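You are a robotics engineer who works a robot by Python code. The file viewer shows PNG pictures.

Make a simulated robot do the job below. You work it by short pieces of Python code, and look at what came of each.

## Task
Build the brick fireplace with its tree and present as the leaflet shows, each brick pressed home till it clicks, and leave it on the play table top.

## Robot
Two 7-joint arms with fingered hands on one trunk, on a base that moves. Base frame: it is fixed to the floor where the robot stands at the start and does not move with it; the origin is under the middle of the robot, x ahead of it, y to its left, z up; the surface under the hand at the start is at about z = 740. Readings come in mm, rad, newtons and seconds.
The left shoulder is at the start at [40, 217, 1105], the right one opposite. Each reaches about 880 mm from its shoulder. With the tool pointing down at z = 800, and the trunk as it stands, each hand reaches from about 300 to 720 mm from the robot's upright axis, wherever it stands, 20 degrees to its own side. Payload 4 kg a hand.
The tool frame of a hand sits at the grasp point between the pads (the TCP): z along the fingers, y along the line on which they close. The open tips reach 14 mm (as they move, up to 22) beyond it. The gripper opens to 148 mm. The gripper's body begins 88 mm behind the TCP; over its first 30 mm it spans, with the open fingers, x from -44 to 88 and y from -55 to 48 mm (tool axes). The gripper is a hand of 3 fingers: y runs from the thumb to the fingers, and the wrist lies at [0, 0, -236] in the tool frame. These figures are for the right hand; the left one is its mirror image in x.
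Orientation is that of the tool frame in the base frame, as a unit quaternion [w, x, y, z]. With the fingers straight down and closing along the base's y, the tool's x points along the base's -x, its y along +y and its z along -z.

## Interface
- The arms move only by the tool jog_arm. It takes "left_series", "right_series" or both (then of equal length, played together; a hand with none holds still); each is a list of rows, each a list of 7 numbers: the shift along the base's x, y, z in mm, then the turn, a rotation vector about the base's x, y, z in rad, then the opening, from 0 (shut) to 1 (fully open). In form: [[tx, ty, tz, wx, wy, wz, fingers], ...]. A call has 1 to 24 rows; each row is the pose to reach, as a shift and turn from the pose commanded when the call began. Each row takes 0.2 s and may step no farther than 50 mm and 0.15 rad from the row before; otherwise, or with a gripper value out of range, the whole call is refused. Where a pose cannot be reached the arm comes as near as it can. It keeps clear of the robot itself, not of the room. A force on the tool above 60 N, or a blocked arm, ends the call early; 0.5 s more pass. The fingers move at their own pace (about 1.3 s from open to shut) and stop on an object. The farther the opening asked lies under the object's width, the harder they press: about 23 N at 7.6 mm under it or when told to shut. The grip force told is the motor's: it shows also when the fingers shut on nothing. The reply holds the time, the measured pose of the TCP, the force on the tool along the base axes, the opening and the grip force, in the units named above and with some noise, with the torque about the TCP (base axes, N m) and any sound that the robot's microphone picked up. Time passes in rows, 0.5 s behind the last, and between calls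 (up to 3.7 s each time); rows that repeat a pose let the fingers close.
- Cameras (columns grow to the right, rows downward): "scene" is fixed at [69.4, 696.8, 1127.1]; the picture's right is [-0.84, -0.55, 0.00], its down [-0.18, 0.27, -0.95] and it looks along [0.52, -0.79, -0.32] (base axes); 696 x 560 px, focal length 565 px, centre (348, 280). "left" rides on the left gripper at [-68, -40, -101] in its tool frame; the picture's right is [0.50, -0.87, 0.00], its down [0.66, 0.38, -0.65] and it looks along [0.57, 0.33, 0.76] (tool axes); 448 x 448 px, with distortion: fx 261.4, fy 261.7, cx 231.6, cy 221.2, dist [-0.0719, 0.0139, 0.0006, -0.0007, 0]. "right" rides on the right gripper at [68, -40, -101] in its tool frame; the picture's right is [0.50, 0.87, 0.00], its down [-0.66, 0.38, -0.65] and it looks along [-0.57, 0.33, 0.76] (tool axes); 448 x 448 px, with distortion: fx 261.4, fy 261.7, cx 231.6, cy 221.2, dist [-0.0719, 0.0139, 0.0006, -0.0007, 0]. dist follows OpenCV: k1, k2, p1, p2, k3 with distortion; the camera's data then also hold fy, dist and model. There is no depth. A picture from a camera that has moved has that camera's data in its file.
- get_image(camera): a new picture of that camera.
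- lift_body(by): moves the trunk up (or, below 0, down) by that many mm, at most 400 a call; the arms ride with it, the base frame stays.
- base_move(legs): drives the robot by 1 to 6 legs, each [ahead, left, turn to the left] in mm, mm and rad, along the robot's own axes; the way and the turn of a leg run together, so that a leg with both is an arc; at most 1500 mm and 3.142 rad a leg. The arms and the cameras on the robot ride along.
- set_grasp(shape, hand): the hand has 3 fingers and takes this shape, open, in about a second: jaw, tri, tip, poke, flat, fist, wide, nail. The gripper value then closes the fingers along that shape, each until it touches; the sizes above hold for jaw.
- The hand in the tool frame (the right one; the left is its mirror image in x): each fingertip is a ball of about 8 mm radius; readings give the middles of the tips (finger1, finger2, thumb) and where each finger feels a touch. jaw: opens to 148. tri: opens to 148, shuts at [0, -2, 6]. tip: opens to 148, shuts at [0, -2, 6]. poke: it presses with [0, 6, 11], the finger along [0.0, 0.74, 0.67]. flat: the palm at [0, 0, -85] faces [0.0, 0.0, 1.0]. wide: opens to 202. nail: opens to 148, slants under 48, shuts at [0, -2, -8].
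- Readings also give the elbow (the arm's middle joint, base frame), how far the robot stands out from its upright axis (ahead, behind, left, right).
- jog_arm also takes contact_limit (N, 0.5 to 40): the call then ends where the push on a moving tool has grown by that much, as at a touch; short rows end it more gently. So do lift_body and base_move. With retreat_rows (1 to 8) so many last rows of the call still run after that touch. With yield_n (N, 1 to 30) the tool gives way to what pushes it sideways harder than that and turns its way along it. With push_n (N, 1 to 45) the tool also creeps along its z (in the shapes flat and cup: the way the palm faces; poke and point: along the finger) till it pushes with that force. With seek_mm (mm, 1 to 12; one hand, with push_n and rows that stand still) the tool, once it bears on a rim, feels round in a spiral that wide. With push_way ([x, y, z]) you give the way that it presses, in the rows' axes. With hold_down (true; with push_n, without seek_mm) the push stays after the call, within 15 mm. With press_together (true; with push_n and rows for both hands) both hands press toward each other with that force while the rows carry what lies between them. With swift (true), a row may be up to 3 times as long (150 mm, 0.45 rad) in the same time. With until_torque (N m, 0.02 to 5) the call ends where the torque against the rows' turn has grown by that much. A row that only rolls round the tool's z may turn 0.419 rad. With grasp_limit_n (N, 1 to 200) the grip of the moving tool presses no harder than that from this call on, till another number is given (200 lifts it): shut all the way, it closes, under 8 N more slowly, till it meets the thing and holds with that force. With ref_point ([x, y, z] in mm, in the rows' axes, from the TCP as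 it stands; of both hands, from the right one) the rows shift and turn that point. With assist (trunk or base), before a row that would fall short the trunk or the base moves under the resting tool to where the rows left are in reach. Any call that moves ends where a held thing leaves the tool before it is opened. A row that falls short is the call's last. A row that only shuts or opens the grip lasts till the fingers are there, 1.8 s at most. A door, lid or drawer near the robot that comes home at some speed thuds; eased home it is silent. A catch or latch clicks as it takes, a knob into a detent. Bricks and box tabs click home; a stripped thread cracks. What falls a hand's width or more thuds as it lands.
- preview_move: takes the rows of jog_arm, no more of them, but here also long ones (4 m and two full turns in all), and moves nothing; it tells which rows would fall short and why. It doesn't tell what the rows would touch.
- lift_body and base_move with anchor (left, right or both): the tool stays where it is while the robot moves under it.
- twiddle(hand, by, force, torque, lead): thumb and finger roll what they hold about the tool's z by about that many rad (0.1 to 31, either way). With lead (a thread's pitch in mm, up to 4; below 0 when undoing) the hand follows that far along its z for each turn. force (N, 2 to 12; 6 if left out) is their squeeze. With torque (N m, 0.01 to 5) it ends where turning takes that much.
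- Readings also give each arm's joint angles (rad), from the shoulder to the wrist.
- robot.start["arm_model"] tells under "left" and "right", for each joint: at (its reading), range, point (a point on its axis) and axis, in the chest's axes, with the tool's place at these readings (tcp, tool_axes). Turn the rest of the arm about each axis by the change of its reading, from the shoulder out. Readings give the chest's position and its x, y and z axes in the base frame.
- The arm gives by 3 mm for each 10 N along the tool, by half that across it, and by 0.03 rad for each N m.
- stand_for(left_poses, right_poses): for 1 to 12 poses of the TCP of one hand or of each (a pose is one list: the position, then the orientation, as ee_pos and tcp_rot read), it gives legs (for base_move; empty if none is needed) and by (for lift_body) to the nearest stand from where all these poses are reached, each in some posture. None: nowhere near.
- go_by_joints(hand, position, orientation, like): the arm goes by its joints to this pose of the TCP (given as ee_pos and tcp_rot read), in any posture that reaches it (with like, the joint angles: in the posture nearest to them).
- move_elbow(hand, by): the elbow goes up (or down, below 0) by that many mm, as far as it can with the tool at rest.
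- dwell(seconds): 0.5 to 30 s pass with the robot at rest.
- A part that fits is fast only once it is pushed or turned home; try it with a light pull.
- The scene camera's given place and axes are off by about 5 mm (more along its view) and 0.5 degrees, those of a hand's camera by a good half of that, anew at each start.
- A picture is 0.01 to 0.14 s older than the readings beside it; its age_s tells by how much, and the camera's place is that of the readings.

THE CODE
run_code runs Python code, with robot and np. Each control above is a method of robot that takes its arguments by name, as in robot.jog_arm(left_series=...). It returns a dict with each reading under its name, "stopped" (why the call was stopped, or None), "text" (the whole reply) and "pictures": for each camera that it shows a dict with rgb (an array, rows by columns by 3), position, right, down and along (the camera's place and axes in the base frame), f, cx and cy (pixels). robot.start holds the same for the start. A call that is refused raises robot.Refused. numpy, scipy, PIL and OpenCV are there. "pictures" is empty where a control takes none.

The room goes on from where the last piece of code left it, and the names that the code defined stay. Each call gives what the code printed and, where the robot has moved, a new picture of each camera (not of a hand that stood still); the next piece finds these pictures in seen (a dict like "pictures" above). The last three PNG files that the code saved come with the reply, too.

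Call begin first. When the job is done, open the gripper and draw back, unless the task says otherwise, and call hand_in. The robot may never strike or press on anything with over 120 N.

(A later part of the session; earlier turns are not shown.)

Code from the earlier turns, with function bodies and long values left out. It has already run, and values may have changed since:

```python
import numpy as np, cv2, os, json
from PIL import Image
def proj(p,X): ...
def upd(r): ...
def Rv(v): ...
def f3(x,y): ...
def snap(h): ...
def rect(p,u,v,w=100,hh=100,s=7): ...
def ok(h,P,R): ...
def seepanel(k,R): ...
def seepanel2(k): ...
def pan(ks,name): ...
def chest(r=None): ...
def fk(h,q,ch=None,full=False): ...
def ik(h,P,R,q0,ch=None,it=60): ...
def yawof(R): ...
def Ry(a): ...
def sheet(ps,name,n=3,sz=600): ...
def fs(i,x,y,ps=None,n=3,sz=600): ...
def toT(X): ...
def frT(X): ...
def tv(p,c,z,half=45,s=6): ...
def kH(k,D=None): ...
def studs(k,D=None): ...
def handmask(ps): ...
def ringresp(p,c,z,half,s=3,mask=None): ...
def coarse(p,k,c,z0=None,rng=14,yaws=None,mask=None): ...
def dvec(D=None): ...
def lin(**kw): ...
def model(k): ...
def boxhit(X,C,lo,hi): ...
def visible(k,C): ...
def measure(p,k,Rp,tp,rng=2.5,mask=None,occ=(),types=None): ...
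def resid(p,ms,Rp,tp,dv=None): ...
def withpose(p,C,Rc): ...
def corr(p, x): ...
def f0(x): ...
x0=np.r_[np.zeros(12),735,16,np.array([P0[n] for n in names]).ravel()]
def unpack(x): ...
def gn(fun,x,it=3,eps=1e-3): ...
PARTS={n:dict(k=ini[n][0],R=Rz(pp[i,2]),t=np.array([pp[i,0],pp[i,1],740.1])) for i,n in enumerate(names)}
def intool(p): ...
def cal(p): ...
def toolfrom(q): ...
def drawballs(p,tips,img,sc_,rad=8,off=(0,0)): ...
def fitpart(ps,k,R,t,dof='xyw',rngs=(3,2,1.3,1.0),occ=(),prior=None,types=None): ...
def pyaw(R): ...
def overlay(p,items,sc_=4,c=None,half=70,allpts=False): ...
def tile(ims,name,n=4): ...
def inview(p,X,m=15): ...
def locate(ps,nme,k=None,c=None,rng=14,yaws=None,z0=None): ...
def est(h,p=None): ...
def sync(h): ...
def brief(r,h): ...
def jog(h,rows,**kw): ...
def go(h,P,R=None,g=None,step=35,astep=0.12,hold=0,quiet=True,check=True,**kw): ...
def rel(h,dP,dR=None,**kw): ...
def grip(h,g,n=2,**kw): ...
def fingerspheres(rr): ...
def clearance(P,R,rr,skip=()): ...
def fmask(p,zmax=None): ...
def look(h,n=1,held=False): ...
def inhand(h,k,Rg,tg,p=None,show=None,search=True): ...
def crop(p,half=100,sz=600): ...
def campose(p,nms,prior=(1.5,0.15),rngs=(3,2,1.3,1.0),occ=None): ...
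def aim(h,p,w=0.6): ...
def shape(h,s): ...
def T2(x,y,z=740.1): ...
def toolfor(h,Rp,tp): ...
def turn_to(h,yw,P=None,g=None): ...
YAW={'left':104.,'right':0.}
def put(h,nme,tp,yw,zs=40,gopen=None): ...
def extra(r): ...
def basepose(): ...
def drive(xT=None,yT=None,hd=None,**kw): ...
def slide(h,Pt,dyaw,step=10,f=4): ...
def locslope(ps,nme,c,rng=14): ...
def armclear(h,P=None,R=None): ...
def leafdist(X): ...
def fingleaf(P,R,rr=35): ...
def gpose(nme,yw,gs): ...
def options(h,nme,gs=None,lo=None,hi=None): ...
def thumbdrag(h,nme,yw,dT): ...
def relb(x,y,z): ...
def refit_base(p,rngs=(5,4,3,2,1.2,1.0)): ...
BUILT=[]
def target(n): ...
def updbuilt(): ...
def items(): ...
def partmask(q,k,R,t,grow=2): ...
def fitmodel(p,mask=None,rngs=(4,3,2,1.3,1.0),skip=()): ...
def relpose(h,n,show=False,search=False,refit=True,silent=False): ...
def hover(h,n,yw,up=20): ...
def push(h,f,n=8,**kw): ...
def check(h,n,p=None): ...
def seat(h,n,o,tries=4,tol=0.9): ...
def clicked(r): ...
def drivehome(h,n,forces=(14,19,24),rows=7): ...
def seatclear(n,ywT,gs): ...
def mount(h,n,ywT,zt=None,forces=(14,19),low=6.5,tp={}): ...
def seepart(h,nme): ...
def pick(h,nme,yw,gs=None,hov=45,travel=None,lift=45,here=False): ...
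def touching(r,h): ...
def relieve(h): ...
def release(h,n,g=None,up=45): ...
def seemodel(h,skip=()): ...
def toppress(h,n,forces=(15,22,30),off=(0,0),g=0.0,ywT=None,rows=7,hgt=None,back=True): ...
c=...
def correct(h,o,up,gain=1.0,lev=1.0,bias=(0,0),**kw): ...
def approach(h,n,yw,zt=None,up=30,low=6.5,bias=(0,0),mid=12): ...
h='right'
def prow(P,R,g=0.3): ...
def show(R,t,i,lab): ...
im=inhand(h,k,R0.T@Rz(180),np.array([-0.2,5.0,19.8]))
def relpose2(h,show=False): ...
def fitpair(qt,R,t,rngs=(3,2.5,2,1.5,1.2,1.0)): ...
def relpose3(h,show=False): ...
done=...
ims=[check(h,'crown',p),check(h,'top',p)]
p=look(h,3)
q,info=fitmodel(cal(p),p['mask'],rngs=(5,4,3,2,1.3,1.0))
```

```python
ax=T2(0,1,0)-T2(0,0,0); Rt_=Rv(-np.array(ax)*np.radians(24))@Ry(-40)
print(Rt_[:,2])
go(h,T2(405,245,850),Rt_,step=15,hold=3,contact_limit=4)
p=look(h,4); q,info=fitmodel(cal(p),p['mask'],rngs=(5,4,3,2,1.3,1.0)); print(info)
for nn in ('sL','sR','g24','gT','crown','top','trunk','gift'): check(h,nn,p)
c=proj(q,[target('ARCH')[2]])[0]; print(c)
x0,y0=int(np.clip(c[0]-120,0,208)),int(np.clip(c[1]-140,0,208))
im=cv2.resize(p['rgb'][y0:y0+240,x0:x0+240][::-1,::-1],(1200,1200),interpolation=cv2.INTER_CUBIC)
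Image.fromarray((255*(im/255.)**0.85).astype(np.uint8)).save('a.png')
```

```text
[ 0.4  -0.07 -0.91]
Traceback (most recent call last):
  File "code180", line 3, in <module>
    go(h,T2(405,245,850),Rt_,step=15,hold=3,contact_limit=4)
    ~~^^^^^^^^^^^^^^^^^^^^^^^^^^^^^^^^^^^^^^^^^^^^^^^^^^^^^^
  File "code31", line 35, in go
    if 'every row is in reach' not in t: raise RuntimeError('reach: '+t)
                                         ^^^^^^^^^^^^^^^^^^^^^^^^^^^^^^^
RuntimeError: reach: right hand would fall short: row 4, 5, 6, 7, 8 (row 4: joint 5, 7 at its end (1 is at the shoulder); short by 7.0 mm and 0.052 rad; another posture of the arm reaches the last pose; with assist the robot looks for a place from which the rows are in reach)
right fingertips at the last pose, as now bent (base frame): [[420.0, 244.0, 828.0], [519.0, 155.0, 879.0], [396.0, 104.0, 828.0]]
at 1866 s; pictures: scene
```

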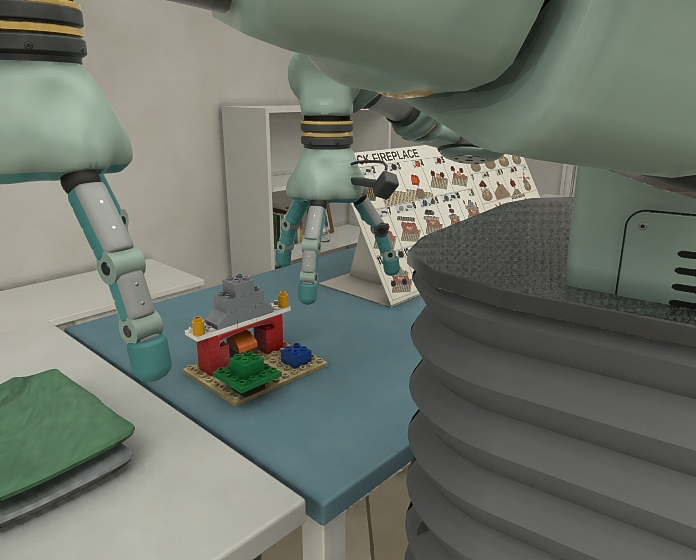

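```python
yv=-5; azv=np.radians(yv+30); axv=np.array([-np.sin(azv),np.cos(azv),0])
go(h,T2(425,165,905),Ry(yv),step=20); YAW[h]=yv
Rt_=Rv(-axv*np.radians(22))@Ry(yv); print(Rt_[:,2])
go(h,T2(425,165,850),Rt_,step=15,hold=3,contact_limit=4)
p=look(h,4); q,info=fitmodel(cal(p),p['mask'],rngs=(5,4,3,2,1.3,1.0)); print(info)
for nn in ('sL','sR','g24','gT','crown','top','trunk','gift','rR1','rR2'): check(h,nn,p)
c=proj(q,[PARTS['base']['t']+[0,0,50]])[0]; print(c)
x0,y0=int(np.clip(c[0]-120,0,208)),int(np.clip(c[1]-120,0,208))
im=cv2.resize(p['rgb'][y0:y0+240,x0:x0+240][::-1,::-1],(1200,1200),interpolation=cv2.INTER_CUBIC)
Image.fromarray((255*(im/255.)**0.85).astype(np.uint8)).save('a.png')
```

```text
[ 0.34  0.16 -0.93]
{'x': array([ 0.24, -1.54, -0.37, -0.04, -0.05, -0.2 ]), 'n': 1824, 'q': 0.8, 'sd': array([0.14, 0.09, 0.09])}
  check sL [-0.01 -0.15 -0.24] yaw -0.2 tilt [ 0.11 -0.26] q 0.62 [2.62 1.97 1.28 2.3  2.89 4.53] model q 0.76 moved [-0.02  0.01  0.01]
  check sR [-0.42  0.07  0.31] yaw -0.3 tilt [ 0.8 -0.2] q 0.67 [2.68 0.82 1.06 1.91 1.3  1.48] model q 0.76 moved [ 0.    0.01 -0.  ]
  check g24 [-0.44  0.7  -0.13] yaw -0.2 tilt [-0.18  0.14] q 0.53 [1.71 0.8  0.49 0.4  0.98 0.73] model q 0.73 moved [-0.03 -0.01  0.  ]
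  check gT [-0.07 -0.19  0.  ] yaw -0.3 tilt [0.   0.09] q 0.8 [2.34 1.22 3.   2.51 2.89 3.93] model q 0.79 moved [ 0.01  0.01 -0.  ]
  check crown [ 1.36 -1.18  0.87] yaw -0.1 tilt [-0.53 -0.25] q 0.7 [0.93 0.95 0.71 0.39 0.39 0.5 ] model q 0.77 moved [ 0.09  0.03 -0.01]
  check top [-0.02  0.28 -0.03] yaw -0.5 tilt [0.26 0.23] q 0.8 [1.44 1.38 0.92 0.7  0.75 0.93] model q 0.73 moved [-0.16 -0.02  0.01]
  check trunk [0. 0. 0.] yaw 0.0 tilt [-0.  0.] q 0 None model q 0.8 moved [ 0.05  0.01 -0.  ]
  check gift [0.37 0.14 0.03] yaw -0.1 tilt [ 0.87 -0.6 ] q 0.72 [1.37 0.63 1.07 0.7  0.79 0.76] model q 0.75 moved [-0.03  0.01 -0.01]
  check rR1 [ 0.03  0.25 -0.77] yaw 0.5 tilt [ 0.79 -0.26] q 0.61 [2.06 0.7  1.53 1.74 2.73 1.15] model q 0.77 moved [0.   0.01 0.02]
  check rR2 [-0.33  0.19 -0.  ] yaw 0.6 tilt [ 0.07 -0.08] q 0.61 [2.31 0.78 3.   2.38 2.93 1.59] model q 0.74 moved [-0.02 -0.01 -0.01]
[246.3  228.66]
at 1871 s; pictures: scene, right, a.png
```

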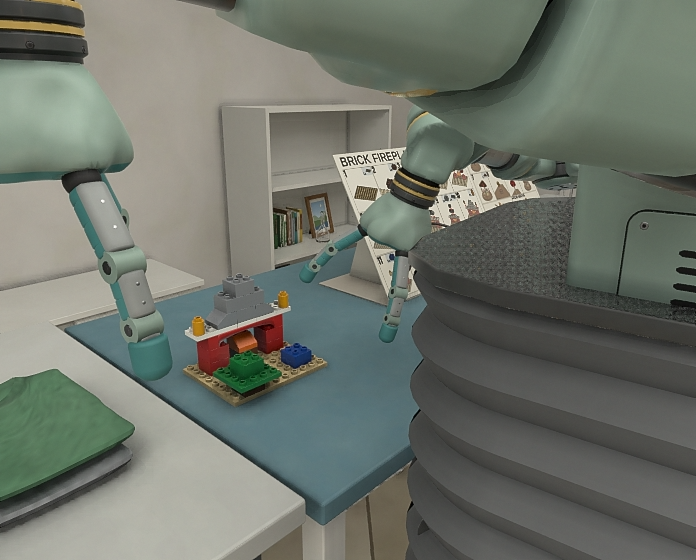

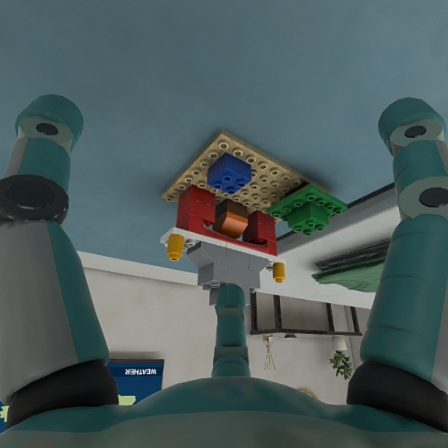

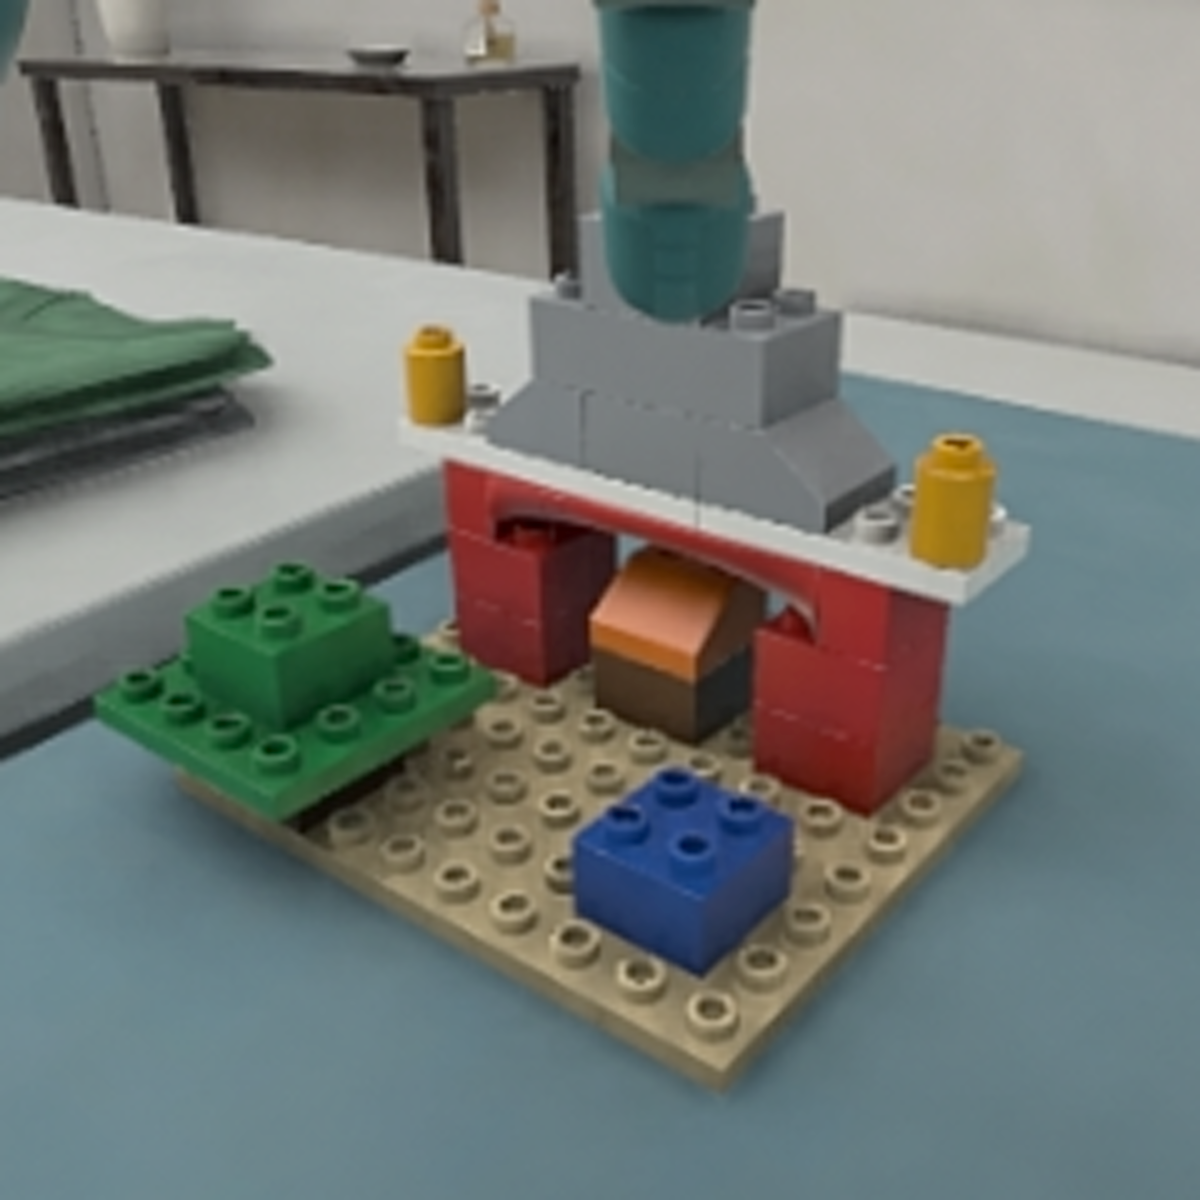

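```python
go(h,T2(420,130,900),step=15)
go(h,T2(425,100,960),Ry(-5),step=20,hold=3)
r=upd(robot.dwell(seconds=2))
print(r['right_ee_pos'],r['right_grip_width'],r['left_ee_pos'],r['left_grip_width'],r.get('heard'))
p=look(h,2); q,info=fitmodel(cal(p),p['mask'],rngs=(5,4,3,2,1.3,1.0)); print(info,toT(PARTS['base']['t']),len(BUILT))
s=snap('scene'); Image.fromarray(cv2.resize(s['rgb'][250:430,160:360],(1000,900),interpolation=cv2.INTER_CUBIC)).save('a.png')
```

```text
[435.6, 20.3, 960.7] 147.8 [391.5, 525.2, 984.8] 147.3 None
{'x': array([-1.56,  0.15,  1.26, -0.04,  0.03,  0.24]), 'n': 1844, 'q': 0.71, 'sd': array([0.15, 0.14, 0.2 ])} [538.41 263.66 740.1 ] 21
at 1876 s; pictures: scene, right, a.png
```

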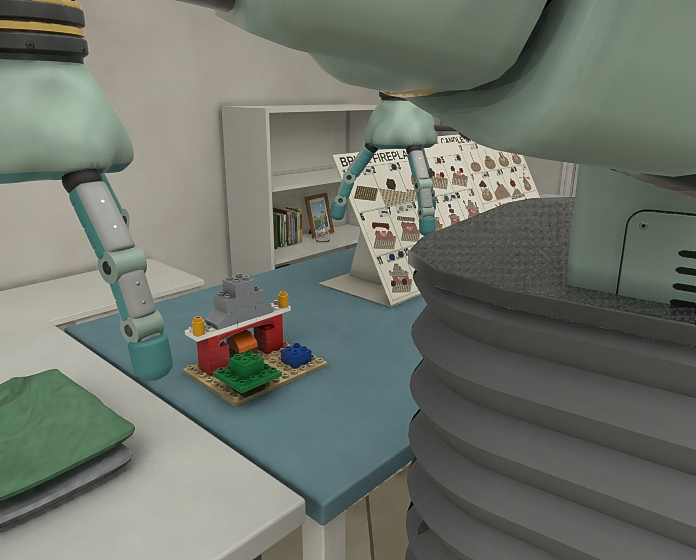

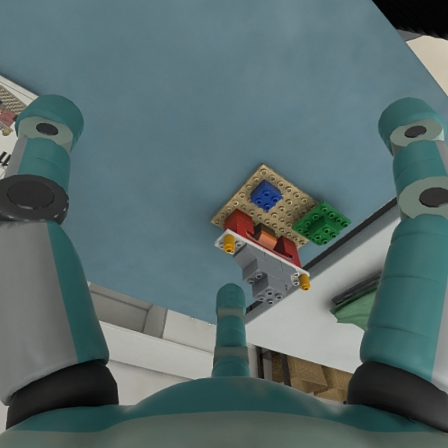

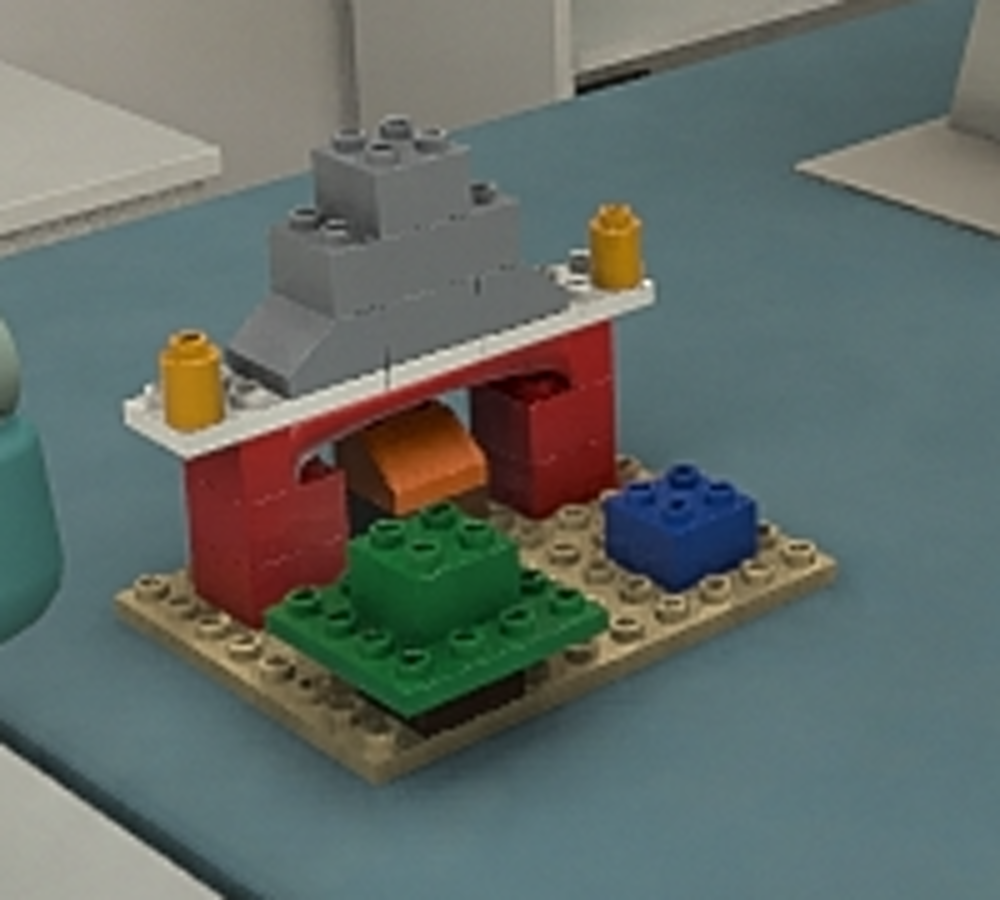

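Request:
hand_in()

```text
Handed in.
```

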